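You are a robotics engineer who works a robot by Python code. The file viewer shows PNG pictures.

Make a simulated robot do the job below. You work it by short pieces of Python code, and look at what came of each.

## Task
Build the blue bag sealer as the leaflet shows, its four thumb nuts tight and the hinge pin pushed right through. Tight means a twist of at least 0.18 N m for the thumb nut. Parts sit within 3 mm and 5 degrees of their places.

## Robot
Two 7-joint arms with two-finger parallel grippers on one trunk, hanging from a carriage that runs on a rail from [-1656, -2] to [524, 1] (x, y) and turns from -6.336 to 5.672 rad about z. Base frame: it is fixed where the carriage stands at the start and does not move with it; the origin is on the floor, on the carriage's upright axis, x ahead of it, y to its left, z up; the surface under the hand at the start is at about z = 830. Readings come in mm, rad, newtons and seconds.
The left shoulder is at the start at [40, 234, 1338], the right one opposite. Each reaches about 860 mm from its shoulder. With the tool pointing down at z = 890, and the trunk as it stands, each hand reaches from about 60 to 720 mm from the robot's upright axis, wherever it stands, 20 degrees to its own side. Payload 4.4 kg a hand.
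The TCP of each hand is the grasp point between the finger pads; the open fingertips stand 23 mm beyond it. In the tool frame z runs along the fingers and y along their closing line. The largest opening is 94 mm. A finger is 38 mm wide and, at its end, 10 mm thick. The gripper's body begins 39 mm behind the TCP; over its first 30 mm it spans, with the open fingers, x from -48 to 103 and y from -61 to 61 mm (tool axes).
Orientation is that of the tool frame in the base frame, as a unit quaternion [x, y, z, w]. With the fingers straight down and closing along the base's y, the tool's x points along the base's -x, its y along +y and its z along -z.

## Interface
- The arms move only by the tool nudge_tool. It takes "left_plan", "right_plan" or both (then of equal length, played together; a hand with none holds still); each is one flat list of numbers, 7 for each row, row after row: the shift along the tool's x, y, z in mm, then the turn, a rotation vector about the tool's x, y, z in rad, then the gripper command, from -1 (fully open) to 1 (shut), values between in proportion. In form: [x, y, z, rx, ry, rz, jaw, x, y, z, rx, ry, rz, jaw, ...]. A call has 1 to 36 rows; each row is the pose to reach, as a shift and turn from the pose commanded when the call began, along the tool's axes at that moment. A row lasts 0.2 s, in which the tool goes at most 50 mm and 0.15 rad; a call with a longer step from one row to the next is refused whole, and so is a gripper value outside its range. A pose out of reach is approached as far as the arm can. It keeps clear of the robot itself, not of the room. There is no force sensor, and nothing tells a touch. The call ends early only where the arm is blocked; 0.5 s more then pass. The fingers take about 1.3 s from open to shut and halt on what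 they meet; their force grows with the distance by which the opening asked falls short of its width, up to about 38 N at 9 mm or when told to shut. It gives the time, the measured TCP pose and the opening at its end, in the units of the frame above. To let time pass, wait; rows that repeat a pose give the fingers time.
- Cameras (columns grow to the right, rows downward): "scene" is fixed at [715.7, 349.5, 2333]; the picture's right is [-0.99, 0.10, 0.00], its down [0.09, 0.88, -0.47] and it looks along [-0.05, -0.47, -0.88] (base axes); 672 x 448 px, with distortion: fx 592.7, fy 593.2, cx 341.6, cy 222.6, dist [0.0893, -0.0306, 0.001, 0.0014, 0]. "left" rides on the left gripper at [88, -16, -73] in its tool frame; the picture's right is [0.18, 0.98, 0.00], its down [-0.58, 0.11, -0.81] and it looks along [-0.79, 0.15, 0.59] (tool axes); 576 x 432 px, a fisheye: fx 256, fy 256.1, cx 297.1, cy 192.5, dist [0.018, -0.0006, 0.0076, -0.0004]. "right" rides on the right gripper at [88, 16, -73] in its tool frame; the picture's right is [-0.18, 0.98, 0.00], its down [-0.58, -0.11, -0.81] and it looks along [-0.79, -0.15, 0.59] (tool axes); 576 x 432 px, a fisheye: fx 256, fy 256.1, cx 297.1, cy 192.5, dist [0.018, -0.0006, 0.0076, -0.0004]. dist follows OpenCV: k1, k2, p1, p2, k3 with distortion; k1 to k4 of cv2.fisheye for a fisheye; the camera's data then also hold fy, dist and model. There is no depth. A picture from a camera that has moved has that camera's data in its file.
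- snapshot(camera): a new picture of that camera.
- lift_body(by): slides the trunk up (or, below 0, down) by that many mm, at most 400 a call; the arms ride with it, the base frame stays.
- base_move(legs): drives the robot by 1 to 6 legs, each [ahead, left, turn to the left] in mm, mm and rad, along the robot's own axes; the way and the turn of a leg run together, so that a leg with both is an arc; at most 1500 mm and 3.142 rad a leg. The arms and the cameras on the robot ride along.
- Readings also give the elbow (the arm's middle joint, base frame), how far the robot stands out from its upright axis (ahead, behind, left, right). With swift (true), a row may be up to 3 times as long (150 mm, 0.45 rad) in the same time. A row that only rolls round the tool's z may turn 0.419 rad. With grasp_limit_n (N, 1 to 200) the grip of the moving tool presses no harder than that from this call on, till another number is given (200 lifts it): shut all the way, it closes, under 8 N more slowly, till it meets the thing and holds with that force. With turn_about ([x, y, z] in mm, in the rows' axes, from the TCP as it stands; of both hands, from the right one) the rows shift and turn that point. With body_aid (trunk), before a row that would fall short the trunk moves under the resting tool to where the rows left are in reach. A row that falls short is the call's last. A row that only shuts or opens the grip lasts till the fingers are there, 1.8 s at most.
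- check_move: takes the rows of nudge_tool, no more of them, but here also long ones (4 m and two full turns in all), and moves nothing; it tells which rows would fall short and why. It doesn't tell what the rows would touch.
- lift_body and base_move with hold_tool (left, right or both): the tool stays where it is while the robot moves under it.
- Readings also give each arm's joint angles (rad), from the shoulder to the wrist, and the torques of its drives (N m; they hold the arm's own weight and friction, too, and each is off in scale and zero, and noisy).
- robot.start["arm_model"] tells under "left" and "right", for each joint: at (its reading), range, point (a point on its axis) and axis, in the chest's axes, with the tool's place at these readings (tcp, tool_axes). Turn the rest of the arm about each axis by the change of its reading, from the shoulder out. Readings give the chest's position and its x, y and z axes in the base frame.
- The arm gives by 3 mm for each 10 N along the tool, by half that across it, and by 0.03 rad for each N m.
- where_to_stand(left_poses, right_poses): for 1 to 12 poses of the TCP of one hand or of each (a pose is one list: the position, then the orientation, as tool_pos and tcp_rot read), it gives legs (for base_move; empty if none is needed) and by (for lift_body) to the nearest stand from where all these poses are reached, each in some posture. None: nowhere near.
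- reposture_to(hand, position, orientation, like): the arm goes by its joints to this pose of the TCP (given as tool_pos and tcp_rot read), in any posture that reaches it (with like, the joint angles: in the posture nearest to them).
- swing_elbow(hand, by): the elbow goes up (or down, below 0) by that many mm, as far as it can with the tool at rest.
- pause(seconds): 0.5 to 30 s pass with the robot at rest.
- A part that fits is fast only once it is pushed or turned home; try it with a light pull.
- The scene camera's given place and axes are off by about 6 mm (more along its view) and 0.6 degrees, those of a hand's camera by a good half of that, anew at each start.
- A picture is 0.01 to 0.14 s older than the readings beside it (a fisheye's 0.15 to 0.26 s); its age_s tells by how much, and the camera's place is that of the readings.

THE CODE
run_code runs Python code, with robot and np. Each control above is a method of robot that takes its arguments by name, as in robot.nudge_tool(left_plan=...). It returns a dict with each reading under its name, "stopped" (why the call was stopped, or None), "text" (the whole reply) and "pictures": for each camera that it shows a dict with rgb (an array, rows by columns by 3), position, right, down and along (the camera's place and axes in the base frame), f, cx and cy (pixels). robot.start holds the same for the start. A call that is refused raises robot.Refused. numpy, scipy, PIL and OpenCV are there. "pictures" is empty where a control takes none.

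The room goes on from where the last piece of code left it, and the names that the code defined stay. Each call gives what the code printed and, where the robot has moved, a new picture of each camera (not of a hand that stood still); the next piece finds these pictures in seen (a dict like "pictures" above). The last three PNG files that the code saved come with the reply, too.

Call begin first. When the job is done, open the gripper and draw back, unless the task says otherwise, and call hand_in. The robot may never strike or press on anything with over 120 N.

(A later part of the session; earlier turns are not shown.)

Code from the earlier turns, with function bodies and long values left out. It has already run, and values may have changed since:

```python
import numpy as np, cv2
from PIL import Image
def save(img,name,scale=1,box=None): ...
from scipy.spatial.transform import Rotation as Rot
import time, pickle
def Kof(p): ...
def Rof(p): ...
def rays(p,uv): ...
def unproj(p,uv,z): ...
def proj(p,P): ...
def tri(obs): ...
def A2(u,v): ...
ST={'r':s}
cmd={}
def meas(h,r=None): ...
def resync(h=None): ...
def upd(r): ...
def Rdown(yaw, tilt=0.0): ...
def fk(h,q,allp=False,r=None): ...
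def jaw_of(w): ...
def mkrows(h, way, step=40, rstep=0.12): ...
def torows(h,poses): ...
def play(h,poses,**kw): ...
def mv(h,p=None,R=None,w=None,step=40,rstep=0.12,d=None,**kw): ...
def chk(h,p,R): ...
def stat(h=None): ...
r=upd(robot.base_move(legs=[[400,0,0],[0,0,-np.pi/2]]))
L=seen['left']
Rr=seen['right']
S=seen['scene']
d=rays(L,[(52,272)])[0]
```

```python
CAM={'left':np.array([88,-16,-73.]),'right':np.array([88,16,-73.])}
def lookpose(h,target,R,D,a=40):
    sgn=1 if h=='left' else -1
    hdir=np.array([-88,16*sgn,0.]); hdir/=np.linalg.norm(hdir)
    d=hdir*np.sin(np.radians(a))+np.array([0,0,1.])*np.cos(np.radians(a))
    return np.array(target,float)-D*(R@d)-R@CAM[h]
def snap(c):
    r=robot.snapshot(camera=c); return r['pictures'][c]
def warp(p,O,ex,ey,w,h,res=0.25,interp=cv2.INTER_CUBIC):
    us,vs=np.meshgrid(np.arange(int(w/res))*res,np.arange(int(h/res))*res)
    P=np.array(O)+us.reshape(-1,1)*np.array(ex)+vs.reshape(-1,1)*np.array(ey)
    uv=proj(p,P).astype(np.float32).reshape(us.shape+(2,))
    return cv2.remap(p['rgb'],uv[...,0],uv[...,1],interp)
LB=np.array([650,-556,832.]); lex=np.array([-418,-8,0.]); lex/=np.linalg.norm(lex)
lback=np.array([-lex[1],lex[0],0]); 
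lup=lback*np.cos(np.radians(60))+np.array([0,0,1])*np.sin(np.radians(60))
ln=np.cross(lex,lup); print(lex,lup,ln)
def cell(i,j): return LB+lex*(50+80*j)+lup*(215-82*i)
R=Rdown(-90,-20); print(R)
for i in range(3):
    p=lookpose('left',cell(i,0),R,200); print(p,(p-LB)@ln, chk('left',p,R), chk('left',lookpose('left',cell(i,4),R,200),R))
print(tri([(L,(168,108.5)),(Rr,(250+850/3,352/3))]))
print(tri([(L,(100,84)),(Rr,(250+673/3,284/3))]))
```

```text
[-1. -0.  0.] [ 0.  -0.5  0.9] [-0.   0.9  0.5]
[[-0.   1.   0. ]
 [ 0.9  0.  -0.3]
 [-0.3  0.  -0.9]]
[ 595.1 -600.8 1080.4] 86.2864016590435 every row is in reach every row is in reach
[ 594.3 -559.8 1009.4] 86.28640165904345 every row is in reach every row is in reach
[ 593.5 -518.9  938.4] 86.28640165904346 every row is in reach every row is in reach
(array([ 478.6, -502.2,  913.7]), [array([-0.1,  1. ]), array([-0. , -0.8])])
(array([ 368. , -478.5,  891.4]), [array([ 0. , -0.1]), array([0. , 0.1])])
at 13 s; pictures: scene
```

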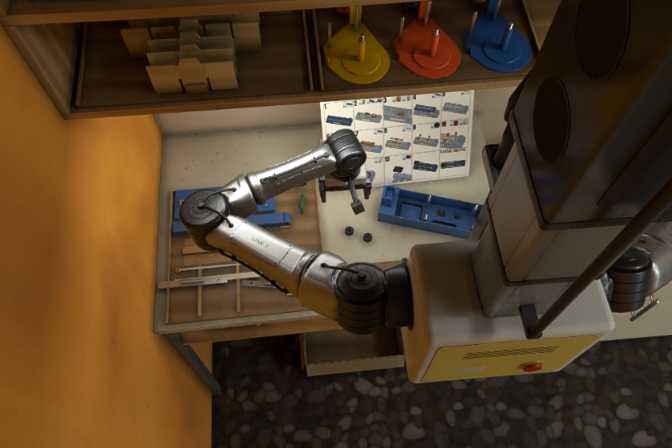

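```python
LP={}
def cellimg(p,i,j,res=0.16):
    O=cell(i,j)-lex*48+lup*50
    return warp(p,O,lex,-lup,96,100,res)
for i,js in ((0,range(5)),(1,range(4,-1,-1))):
    for j in js:
        r=mv('left',lookpose('left',cell(i,j),R,185),R)
        if r['stopped']: raise Exception('stop')
        robot.pause(seconds=0.5)
        LP[i,j]=snap('left')
stat()
Image.fromarray(np.hstack([cellimg(LP[0,j],0,j) for j in range(3)])).save('a.png')
Image.fromarray(np.hstack([cellimg(LP[0,3],0,3),cellimg(LP[0,4],0,4),cellimg(LP[1,0],1,0)])).save('b.png')
Image.fromarray(np.hstack([cellimg(LP[1,j],1,j) for j in range(1,4)])).save('c.png')
```

```text
left p [ 594.6 -574.3 1002.4] dp [-1.4 -1.6  0.6] drot(deg,base) [-0.   0.1 -0.1] w 93.8 q [1.18, 0.73, -1.44, 1.74, 0.96, -1.31, 1.07] elb [853.1, -322.1, 1188.9]
right p [ 143.1 -376.5 1090.4] dp [ 0.6  1.4 -0.2] drot(deg,base) [0. 0. 0.] w 94.0 q [0.96, 1.0, -1.0, 2.31, -1.79, 1.81, -1.95] elb [-138.7, -230.3, 1183.2]
at 28 s; pictures: scene, left, a.png, b.png, c.png
```

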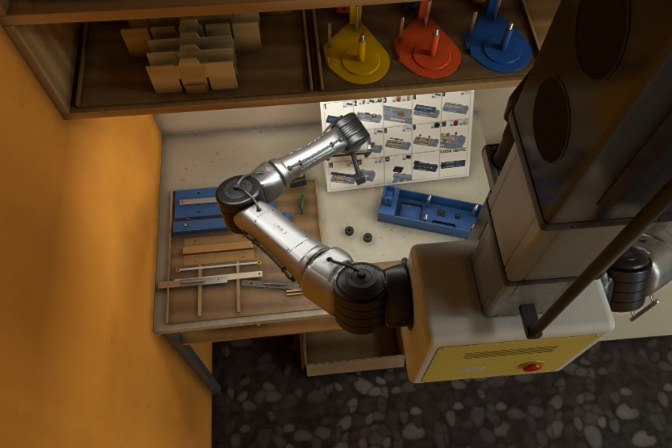

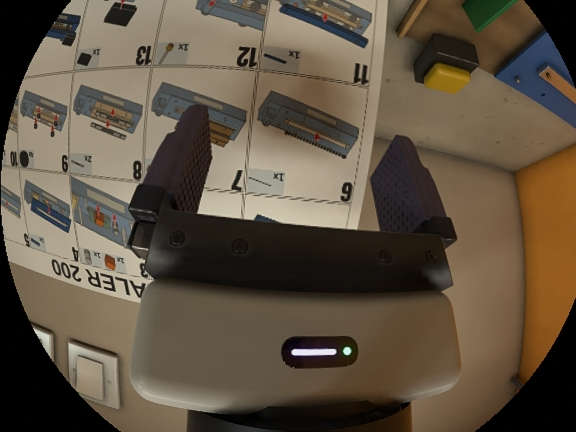

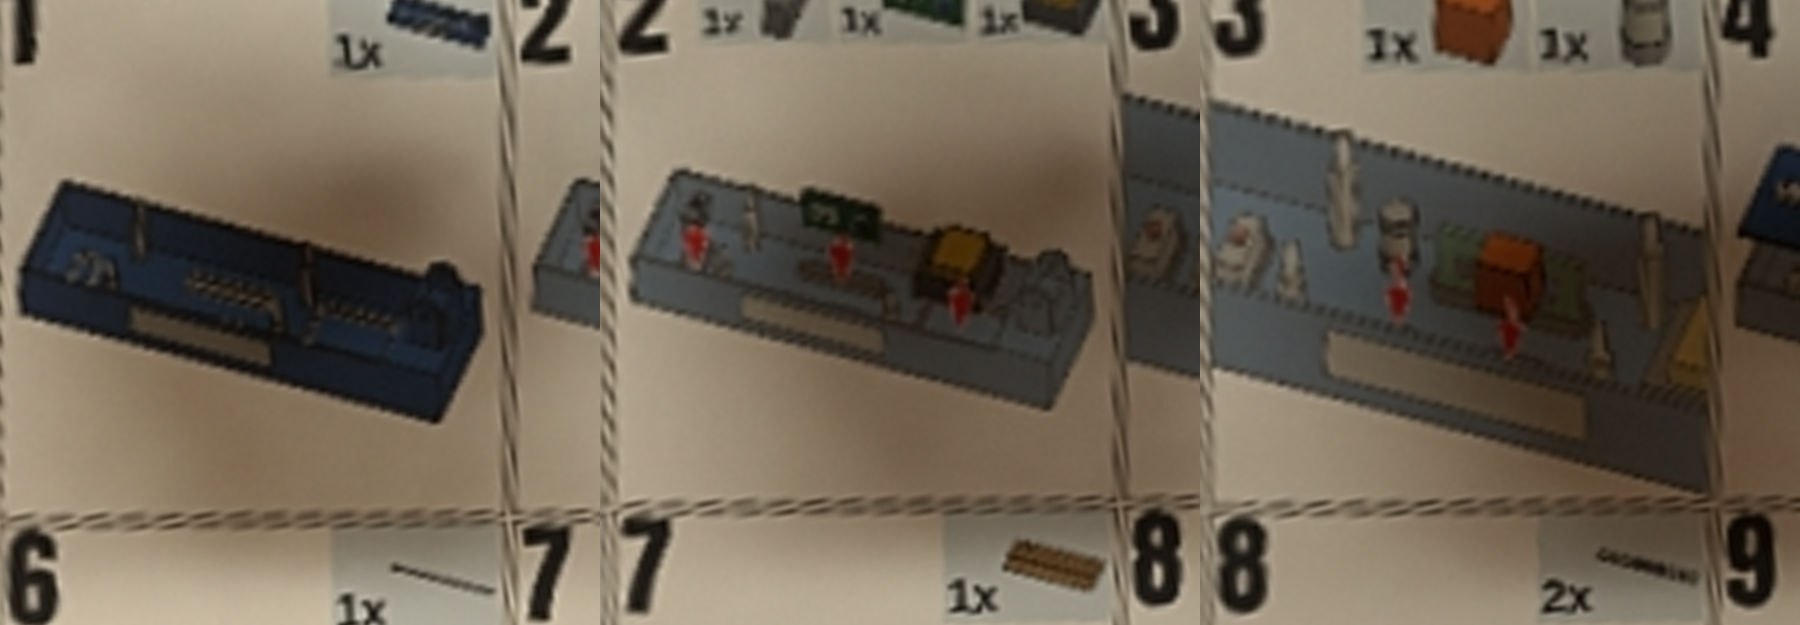

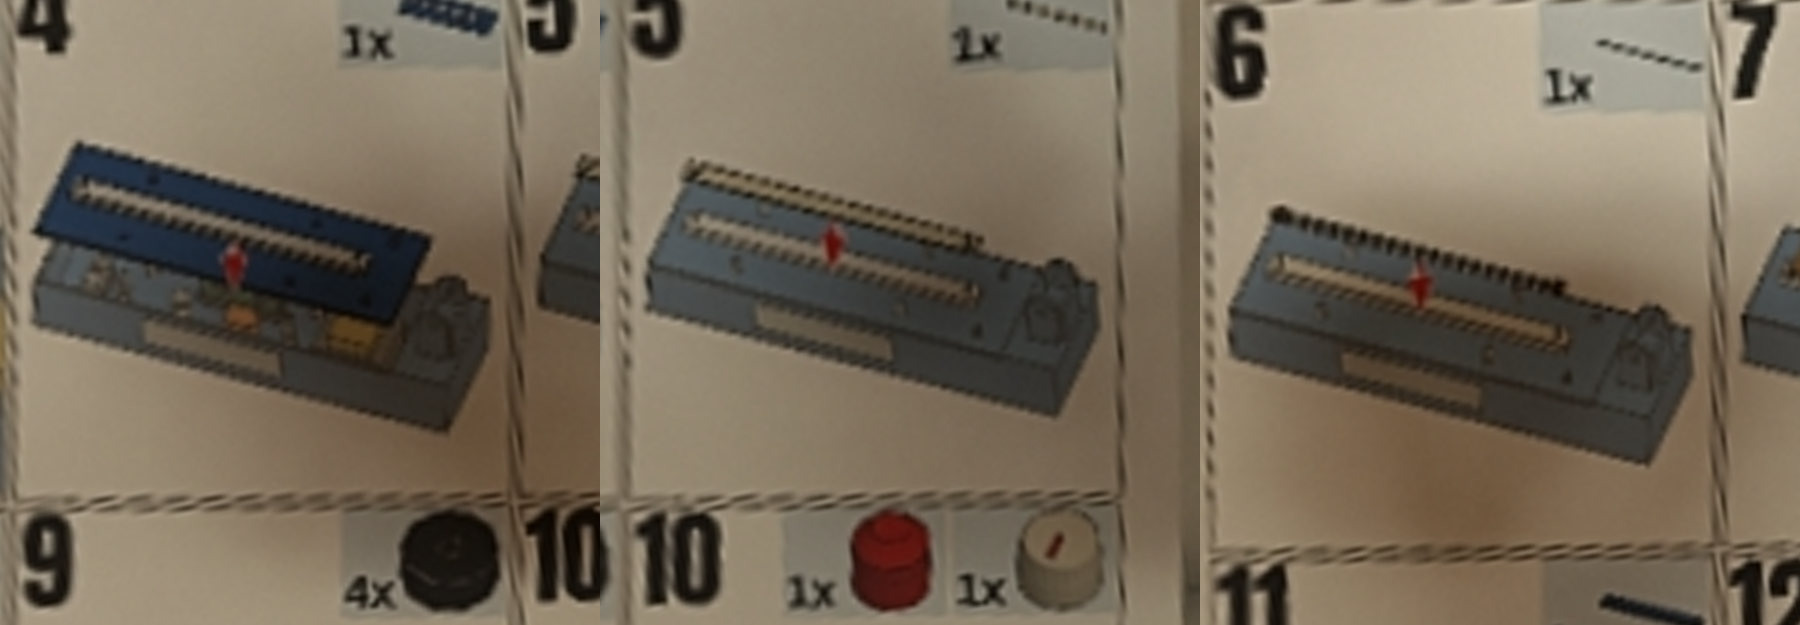

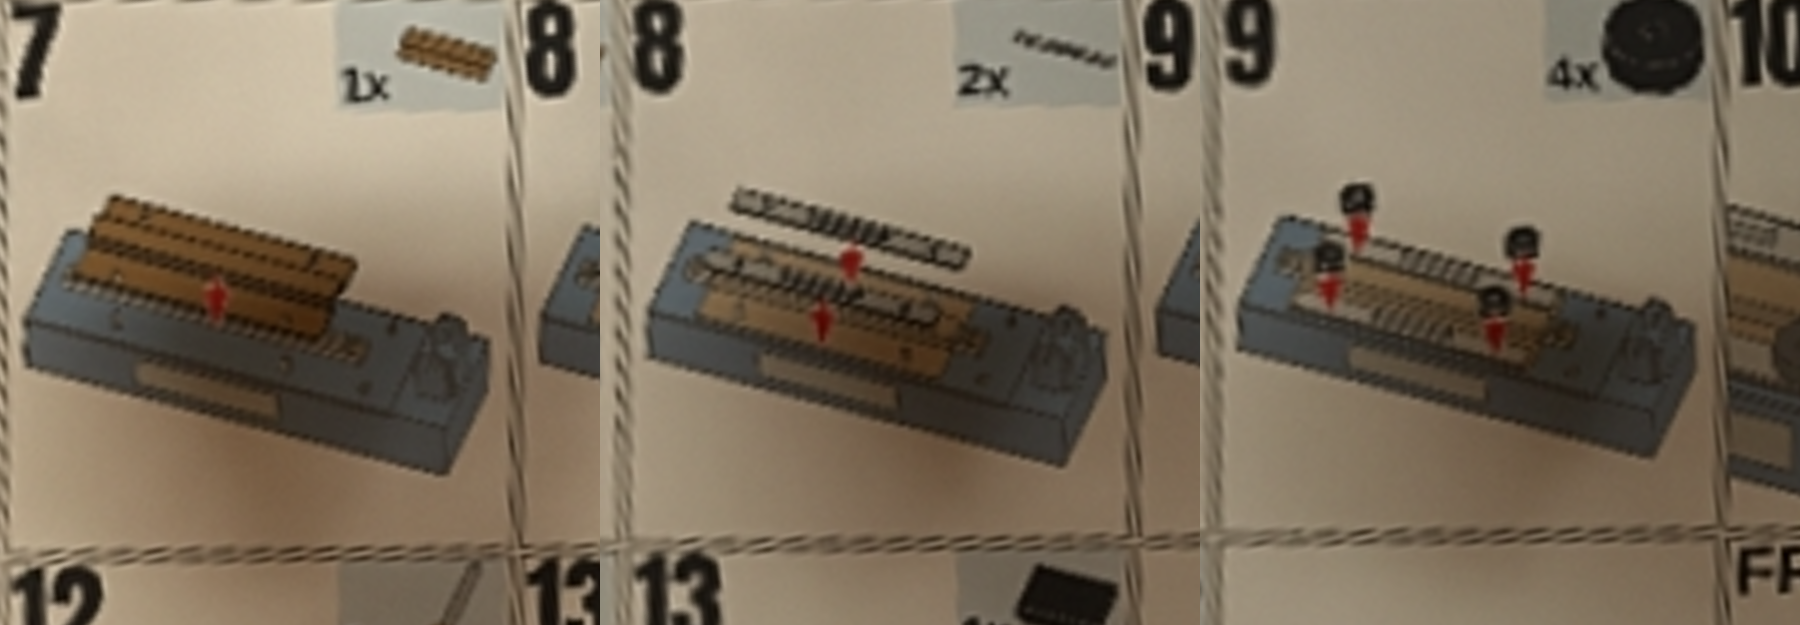

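```python
def cell(i,j): return LB+lex*(50+80*j)+lup*(229-87*i)
def merge(imgs,sharp=1.0,sig=3):
    g=lambda a: cv2.GaussianBlur(cv2.cvtColor(a,cv2.COLOR_RGB2GRAY).astype(np.float32),(0,0),3)-cv2.GaussianBlur(cv2.cvtColor(a,cv2.COLOR_RGB2GRAY).astype(np.float32),(0,0),20)
    ref=g(imgs[0]); acc=[imgs[0].astype(np.float32)]
    for im in imgs[1:]:
        gi=g(im); (dx,dy),_=cv2.phaseCorrelate(ref,gi)
        H=np.eye(3,dtype=np.float32); H[0,2]=dx; H[1,2]=dy
        try:
            _,H=cv2.findTransformECC(ref,gi,H,cv2.MOTION_HOMOGRAPHY,(3,60,1e-6),None,1)
        except Exception as e: print('ecc fail'); continue
        acc.append(cv2.warpPerspective(im.astype(np.float32),H,im.shape[1::-1],flags=cv2.INTER_CUBIC|cv2.WARP_INVERSE_MAP,borderMode=cv2.BORDER_REPLICATE))
    m=np.mean(acc,0)
    m=m+sharp*(m-cv2.GaussianBlur(m,(0,0),sig))
    return m
def flat(m):
    bg=cv2.GaussianBlur(cv2.dilate(cv2.GaussianBlur(m,(0,0),4),np.ones((151,151),np.uint8)),(0,0),40)
    return (np.clip(m/bg,0,1)**0.8*255).astype(np.uint8)
rng=np.random.default_rng(0)
LS={}
def shoot(i,j,R,D,a=40,off=(0,0,0),n=9):
    p0=lookpose('left',cell(i,j),R,D,a)+np.array(off); out=[]
    for k in range(n):
        d=lex*rng.uniform(-3,3)+lup*rng.uniform(-3,3)
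        r=mv('left',p0+d,R)
        if r['stopped']: raise Exception('stop')
        robot.pause(seconds=0.5)
        out.append(snap('left'))
    LS[i,j]=out
def cimg(i,j,res=0.1):
    O=cell(i,j)-lex*44+lup*46
    return flat(merge([warp(p,O,lex,-lup,88,92,res) for p in LS[i,j]],1.5,4))
t0=time.time()
for ij in ((0,1),(0,2),(1,4)):
    shoot(*ij,R,165)
print(time.time()-t0)
Image.fromarray(np.hstack([cimg(0,1),cimg(0,2)])).save('a.png')
Image.fromarray(cimg(1,4,0.08)).save('b.png')
```

```text
51.000834465026855
ecc fail
ecc fail
ecc fail
ecc fail
ecc fail
ecc fail
ecc fail
at 58 s; pictures: scene, left, a.png, b.png
```

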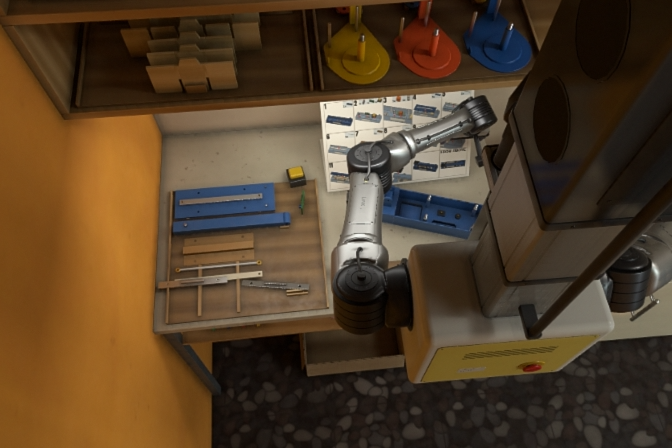

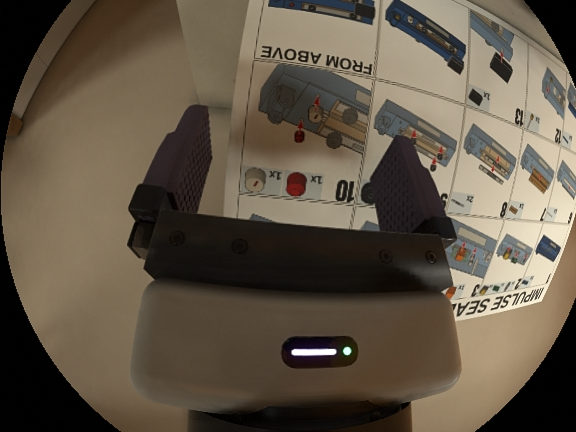

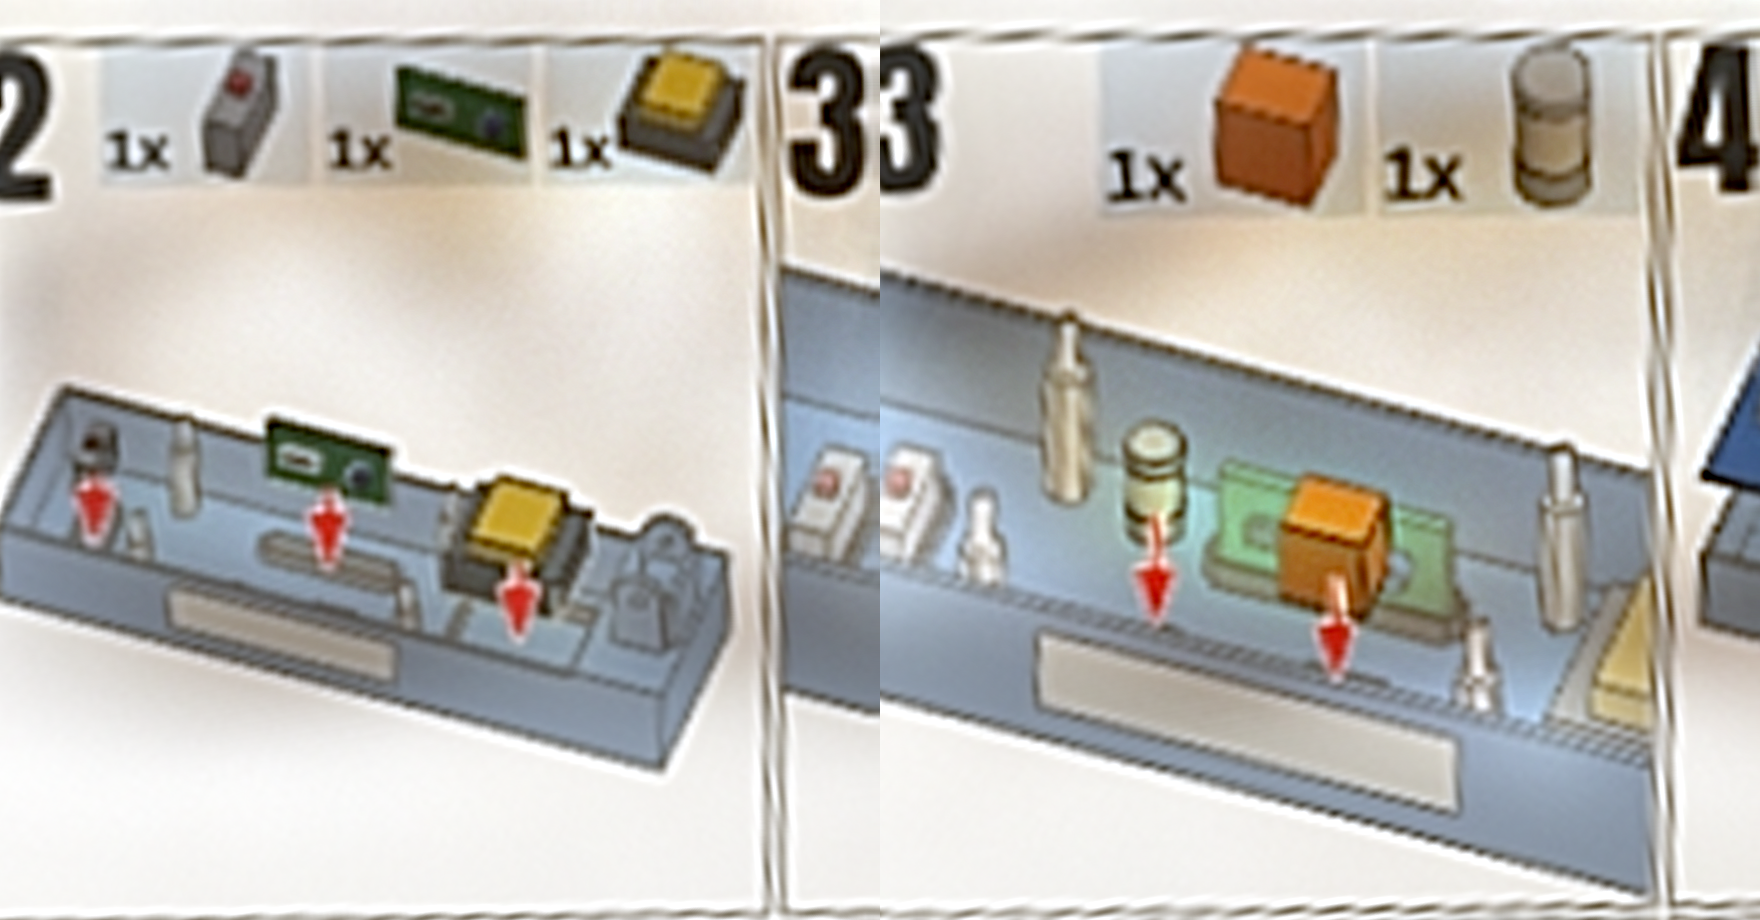

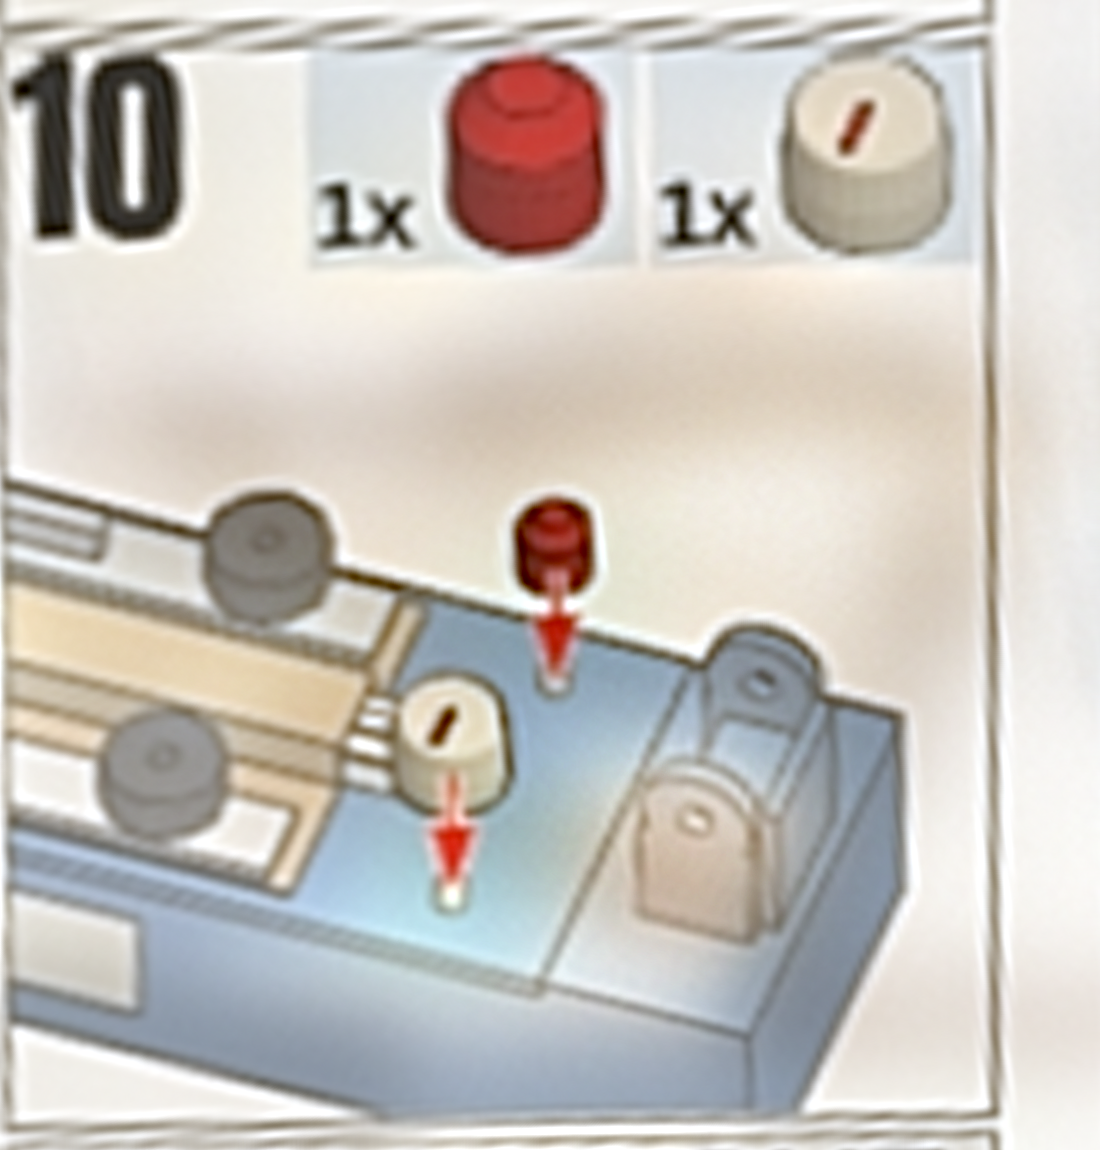

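```python
def merge(imgs,sharp=1.0,sig=3):
    def g(a):
        a=np.log(cv2.cvtColor(a,cv2.COLOR_RGB2GRAY).astype(np.float32)+10)
        return cv2.GaussianBlur(a,(0,0),5)-cv2.GaussianBlur(a,(0,0),30)
    ref=g(imgs[0]); acc=[imgs[0].astype(np.float32)]
    for im in imgs[1:]:
        gi=g(im)
        try:
            H=np.eye(2,3,dtype=np.float32)
            _,H=cv2.findTransformECC(ref,gi,H,cv2.MOTION_TRANSLATION,(3,60,1e-6),None,1)
            _,H=cv2.findTransformECC(ref,gi,H,cv2.MOTION_AFFINE,(3,30,1e-6),None,1)
        except Exception as e: print('ecc fail'); continue
        acc.append(cv2.warpAffine(im.astype(np.float32),H,im.shape[1::-1],flags=cv2.INTER_CUBIC|cv2.WARP_INVERSE_MAP,borderMode=cv2.BORDER_REPLICATE))
    m=np.mean(acc,0)
    return m+sharp*(m-cv2.GaussianBlur(m,(0,0),sig))
def flat(m):
    return (np.clip(m/np.percentile(m,97,axis=(0,1)),0,1)**0.7*255).astype(np.uint8)
off=lup*58
print(lookpose('left',cell(2,4),R,160)+off)
for j in (4,3,2,1,0):
    shoot(2,j,R,160,off=off,n=8)
Image.fromarray(np.hstack([cimg(2,0),cimg(2,1)])).save('a.png')
Image.fromarray(np.hstack([cimg(2,2),cimg(2,3)])).save('b.png')
Image.fromarray(cimg(2,4,0.06)).save('c.png')
```

```text
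[ 278.8 -590.2  971.9]
ecc fail
ecc fail
ecc fail
ecc fail
ecc fail
ecc fail
ecc fail
ecc fail
ecc fail
ecc fail
ecc fail
at 102 s; pictures: scene, left, a.png, b.png, c.png
```

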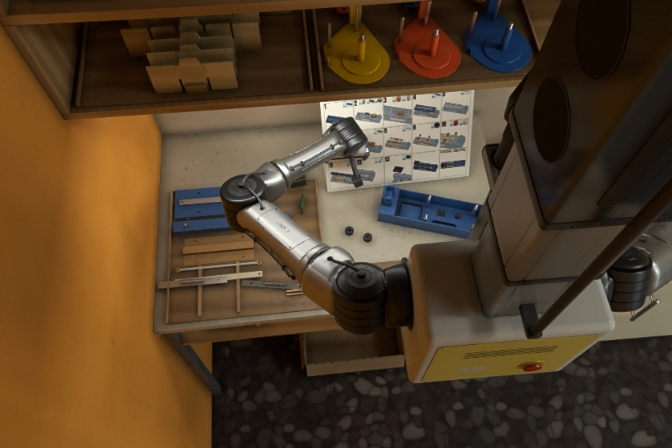

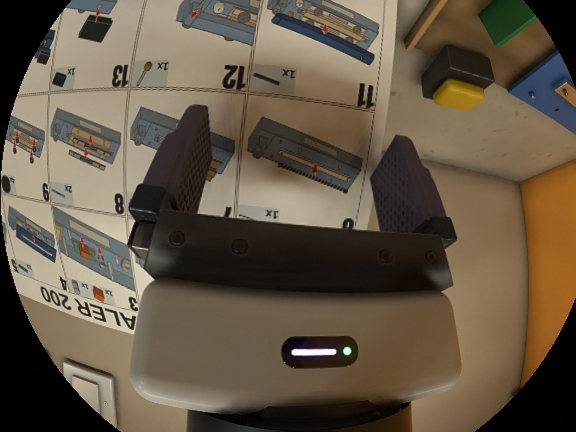

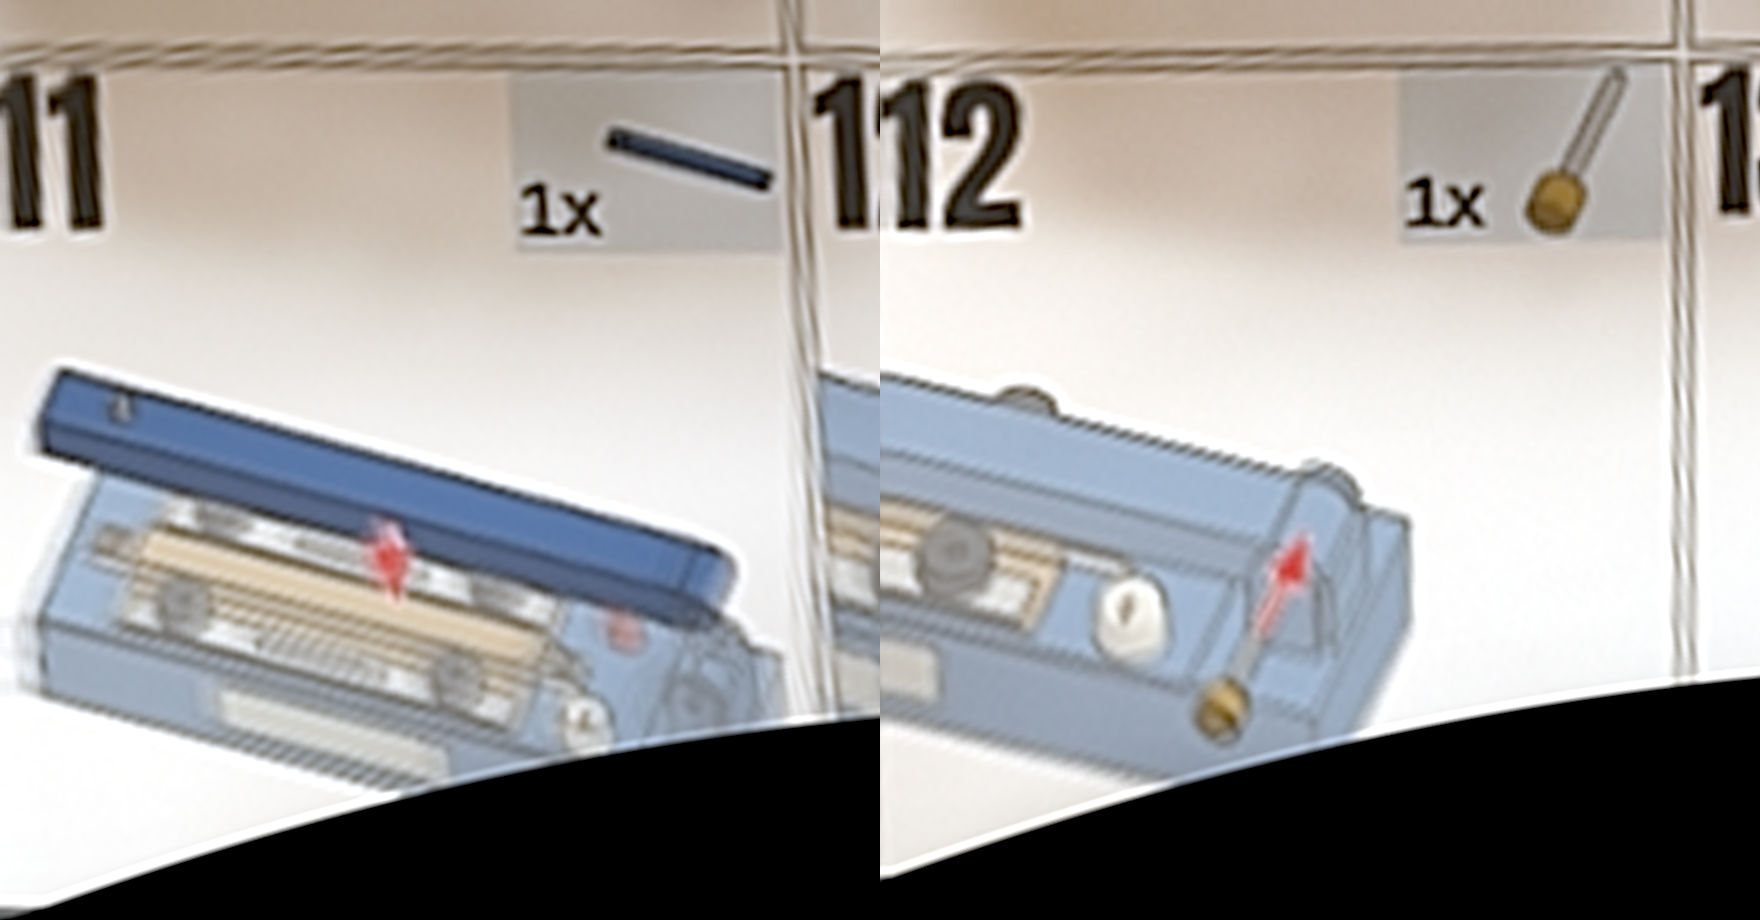

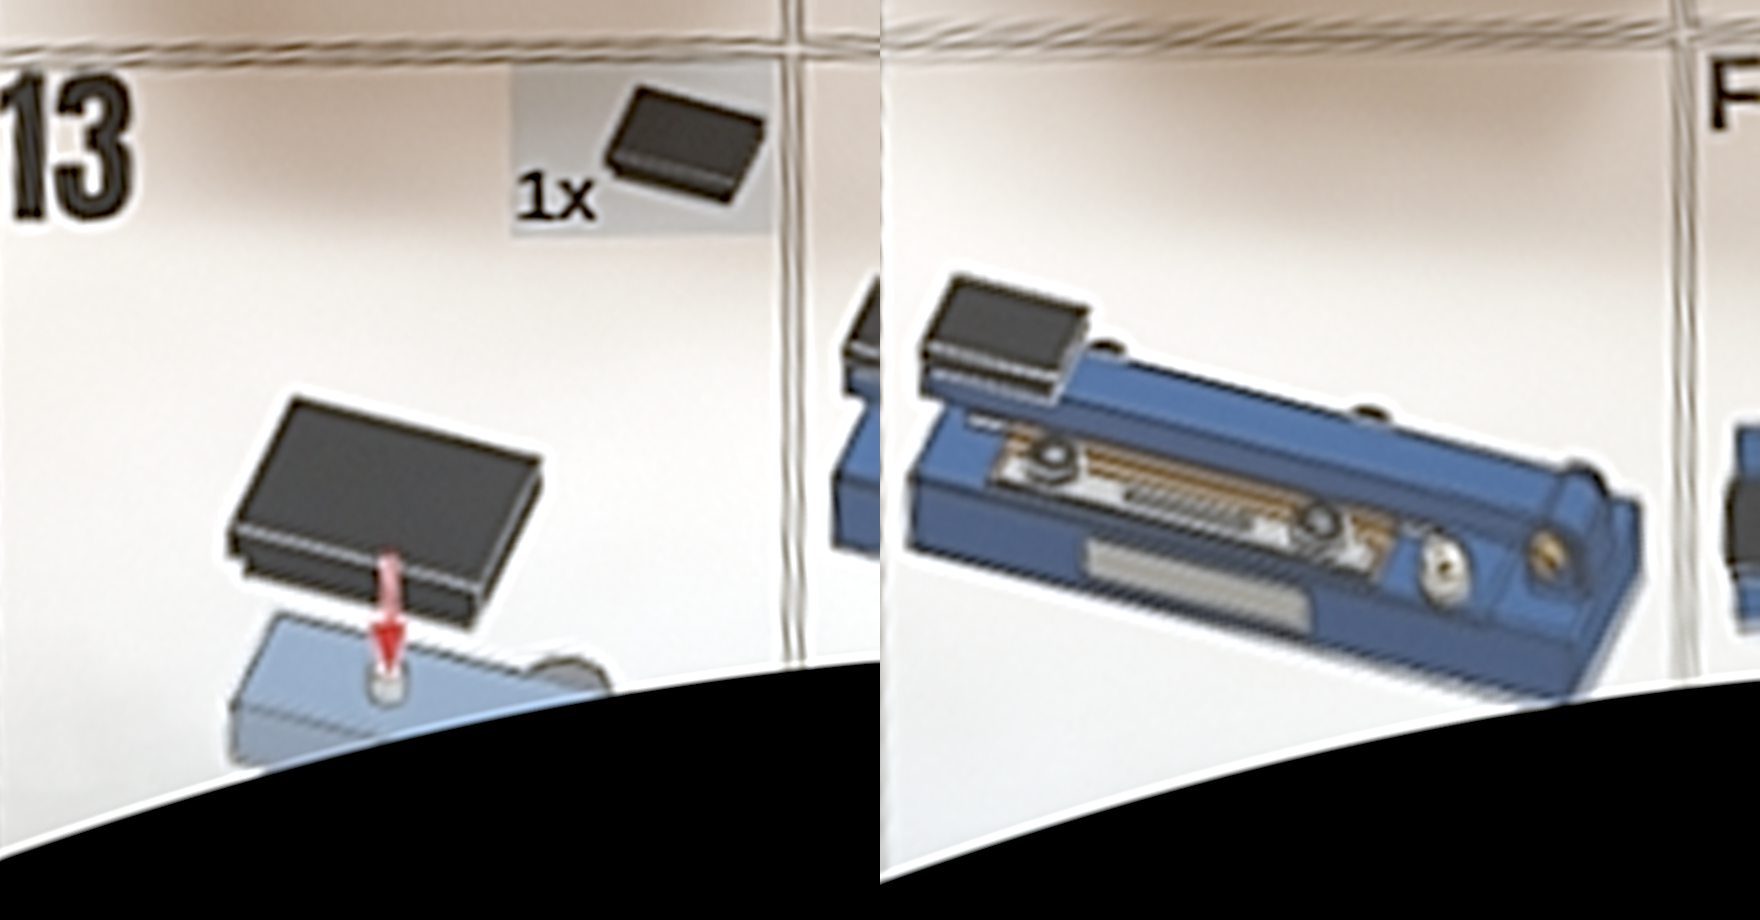

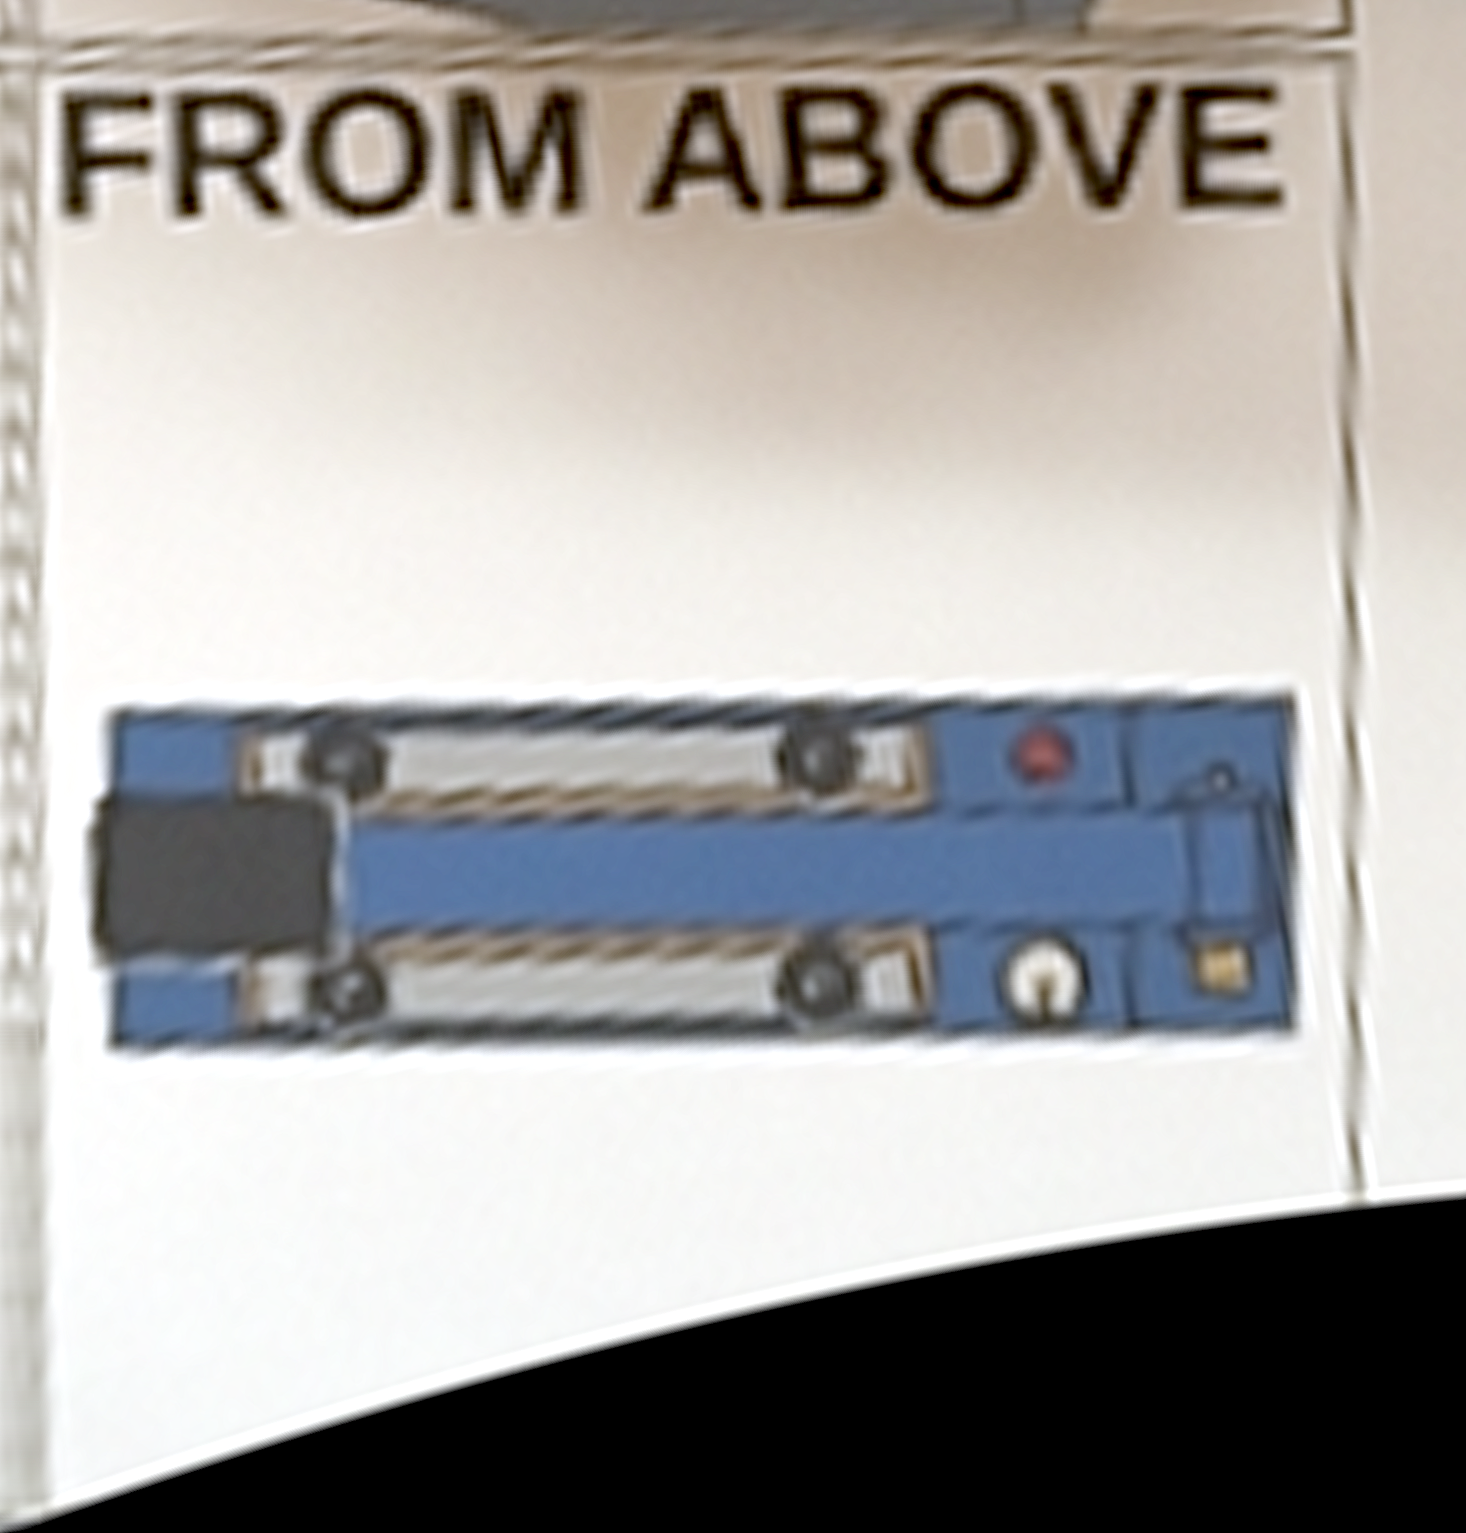

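```python
def snap(c):
    r=robot.snapshot(camera=c); p=r['pictures'][c]; p['cam']=c
    if c!='scene':
        rr=r if (c+'_tool_pos') in r else ST['r']
        p['tool']=meas(c,rr); p['cmd']=cmd[c]; p['w']=rr[c+'_width']; p['q']=rr[c+'_joint angles']
    return p
r=robot.snapshot(camera='left'); print(r.keys())
np.set_printoptions(precision=2)
for k in range(4):
    r=upd(robot.pause(seconds=0.5)); p=snap('left'); t,Rt=p['tool']
    print(t,p['position'],Rt.T@(p['position']-t),np.round(Rt.T@p['along'],4).tolist(),p['age_s'])
for k in range(6):
    r=mv('left',d=[-10,10,10]); p=snap('left'); t,Rt=p['tool']
    print(t-cmd['left'][0],Rt.T@(p['position']-t),np.round(Rt.T@p['along'],4).tolist(),p['age_s'])
    r=upd(robot.pause(seconds=0.5)); p=snap('left'); t,Rt=p['tool']
    print('   ',t-cmd['left'][0],Rt.T@(p['position']-t),np.round(Rt.T@p['along'],4).tolist(),p['age_s'])
p=snap('right'); t,Rt=p['tool']; print(Rt.T@(p['position']-t),np.round(Rt.T@p['along'],4).tolist())
```

```text
dict_keys(['stopped', 'text', 'taken', 'pictures'])
[ 596.9 -583.5  972. ] [ 581.1 -477.5 1012.5] [ 85.74 -15.66 -74.36] [-0.7924, 0.1479, 0.5919] 0.205
[ 596.9 -583.5  972. ] [ 581.1 -477.5 1012.5] [ 85.74 -15.66 -74.36] [-0.7924, 0.1479, 0.5919] 0.217
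[ 596.9 -583.5  972. ] [ 581.1 -477.5 1012.5] [ 85.74 -15.66 -74.36] [-0.7924, 0.1479, 0.5919] 0.228
[ 596.9 -583.5  972. ] [ 581.1 -477.5 1012.5] [ 85.74 -15.66 -74.36] [-0.7924, 0.1479, 0.5919] 0.206
[ 1.06 -1.38 -0.34] [ 86.99 -16.46 -73.86] [-0.7928, 0.1491, 0.5912] 0.208
    [ 1.16 -1.38 -0.54] [ 86.95 -16.46 -73.95] [-0.7924, 0.149, 0.5916] 0.219
[ 0.06 -0.68 -0.24] [ 86.44 -15.54 -74.08] [-0.7919, 0.148, 0.5924] 0.21
    [-0.14 -0.48 -0.64] [ 86.46 -15.98 -74.15] [-0.7912, 0.1512, 0.5927] 0.222
[-1.34 -0.18 -0.64] [ 88.1  -16.06 -73.73] [-0.7938, 0.1489, 0.5896] 0.213
    [-1.54 -0.08 -0.64] [ 88.16 -16.08 -73.72] [-0.7943, 0.1478, 0.5892] 0.225
[-0.94  1.82 -0.14] [ 86.12 -15.88 -73.2 ] [-0.7937, 0.1487, 0.5898] 0.199
    [-0.54  1.52 -0.14] [ 86.03 -15.88 -73.16] [-0.7934, 0.1487, 0.5902] 0.211
[-0.84  0.32  0.76] [ 87.17 -17.3  -73.85] [-0.7915, 0.1489, 0.5927] 0.202
    [-0.54  0.12  0.66] [ 87.18 -17.16 -73.93] [-0.7916, 0.1476, 0.5931] 0.213
[-0.54  0.22 -0.04] [ 86.72 -14.24 -74.11] [-0.7919, 0.1476, 0.5925] 0.222
    [-0.74  0.22  0.06] [ 86.82 -14.02 -74.04] [-0.7924, 0.1456, 0.5923] 0.2
[ 87.73  15.16 -71.3 ] [-0.7926, -0.1473, 0.5917]
at 110 s; pictures: scene, left
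```

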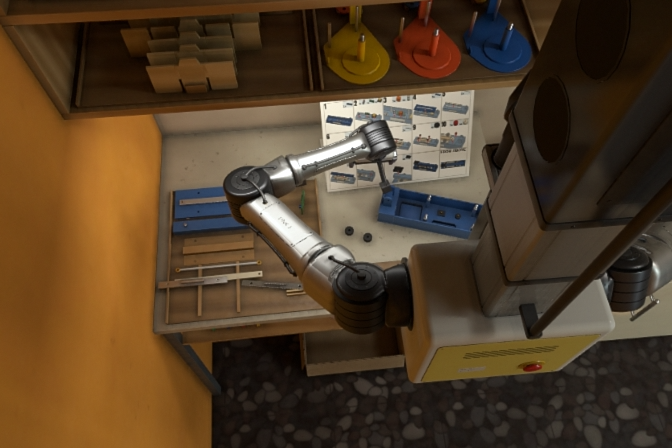

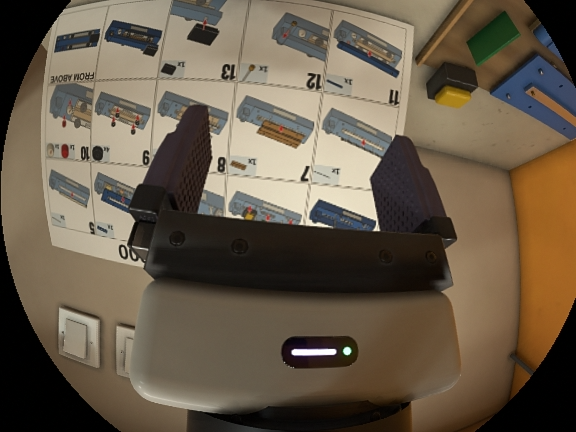

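```python
def gpts(h,w=94):
    P=[]
    for x in (-19,19):
        for sy in (-1,1):
            for z,t in ((23,10),(-10,14),(-39,16)):
                P+= [(x,sy*w/2,z),(x,sy*(w/2+t),z)]
    for x in (-48,0,50,103):
        for y in (-61,0,61):
            P+=[(x,y,-39),(x,y,-69)]
    for x in (-60,0,60,120):
        for y in (-65,0,65):
            P+=[(x,y,-100)]
    for x in (-60,60):
        for y in (-60,60): P+=[(x,y,-160),(x,y,-215)]
    return np.array(P,float)
def clear(h,p,R,zmin=945,lm=35):
    W=p+gpts(h)@R.T
    ok=W[:,2].min()>zmin and W[:,2].max()<1380 and W[:,1].min()>-760 and W[:,0].max()<1125 and W[:,0].min()>60
    a=(W-LB)@lex; u=(W-LB)@lup; n=(W-LB)@ln
    ok&=not np.any((a>-30)&(a<450)&(u<330)&(n<lm))
    return bool(ok)
rng=np.random.default_rng(1)
CP=[]
for yaw in (-90,-60,-35,-20,-45,-75,-105,-130,-150,-120):
    for k in range(2):
        for tr in range(200):
            Rk=Rot.from_rotvec([0,np.radians(rng.uniform(-15,15)),0]).as_matrix()@Rot.from_rotvec([np.radians(rng.uniform(-25,0)),0,0]).as_matrix()@Rdown(yaw,rng.uniform(-5,20))
            tg=LB+lex*rng.uniform(60,300)+lup*rng.uniform(50,180)
            p=lookpose('left',tg,Rk,rng.uniform(180,320),35)
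            if clear('left',p,Rk) and 380<p[0]<760 and p[2]<1130 and p[1]<-400: CP.append((p,Rk)); break
print(len(CP))
CAL=[]
for p,Rk in CP:
    ps=mkrows('left',[(p,Rk,-1)])
    if not all(clear('left',a,b,935,20) for a,b,_ in ps): print('skip path'); continue
    t=robot.check_move(left_plan=torows('left',ps))['text']
    if not t.startswith('every row'): print('skip',t[:100]); continue
    r=play('left',ps)
    if r['stopped']: break
    upd(robot.pause(seconds=0.6)); CAL.append(snap('left'))
print(len(CAL)); stat()
ims=[cv2.resize(p['rgb'],None,fx=.6,fy=.6,interpolation=cv2.INTER_AREA) for p in CAL]
while len(ims)%5: ims.append(ims[0]*0)
Image.fromarray(np.vstack([np.hstack(ims[i:i+5]) for i in range(0,len(ims),5)])).save('a.png')
```

```text
20
20
left p [ 481.8 -546.5 1092.6] dp [-0.54  2.1  -1.43] drot(deg,base) [-0.11 -0.2   0.11] w 93.8 q [1.48, 0.39, -1.6, 1.68, 1.21, -1.73, 0.75] elb [741.2, -396.1, 1263.8]
right p [ 142.9 -377.6 1089.7] dp [ 0.4  0.3 -0.9] drot(deg,base) [0.   0.   0.08] w 94.0 q [0.96, 1.0, -1.0, 2.31, -1.79, 1.81, -1.95] elb [-142.4, -232.3, 1183.3]
at 149 s; pictures: scene, left, a.png
```

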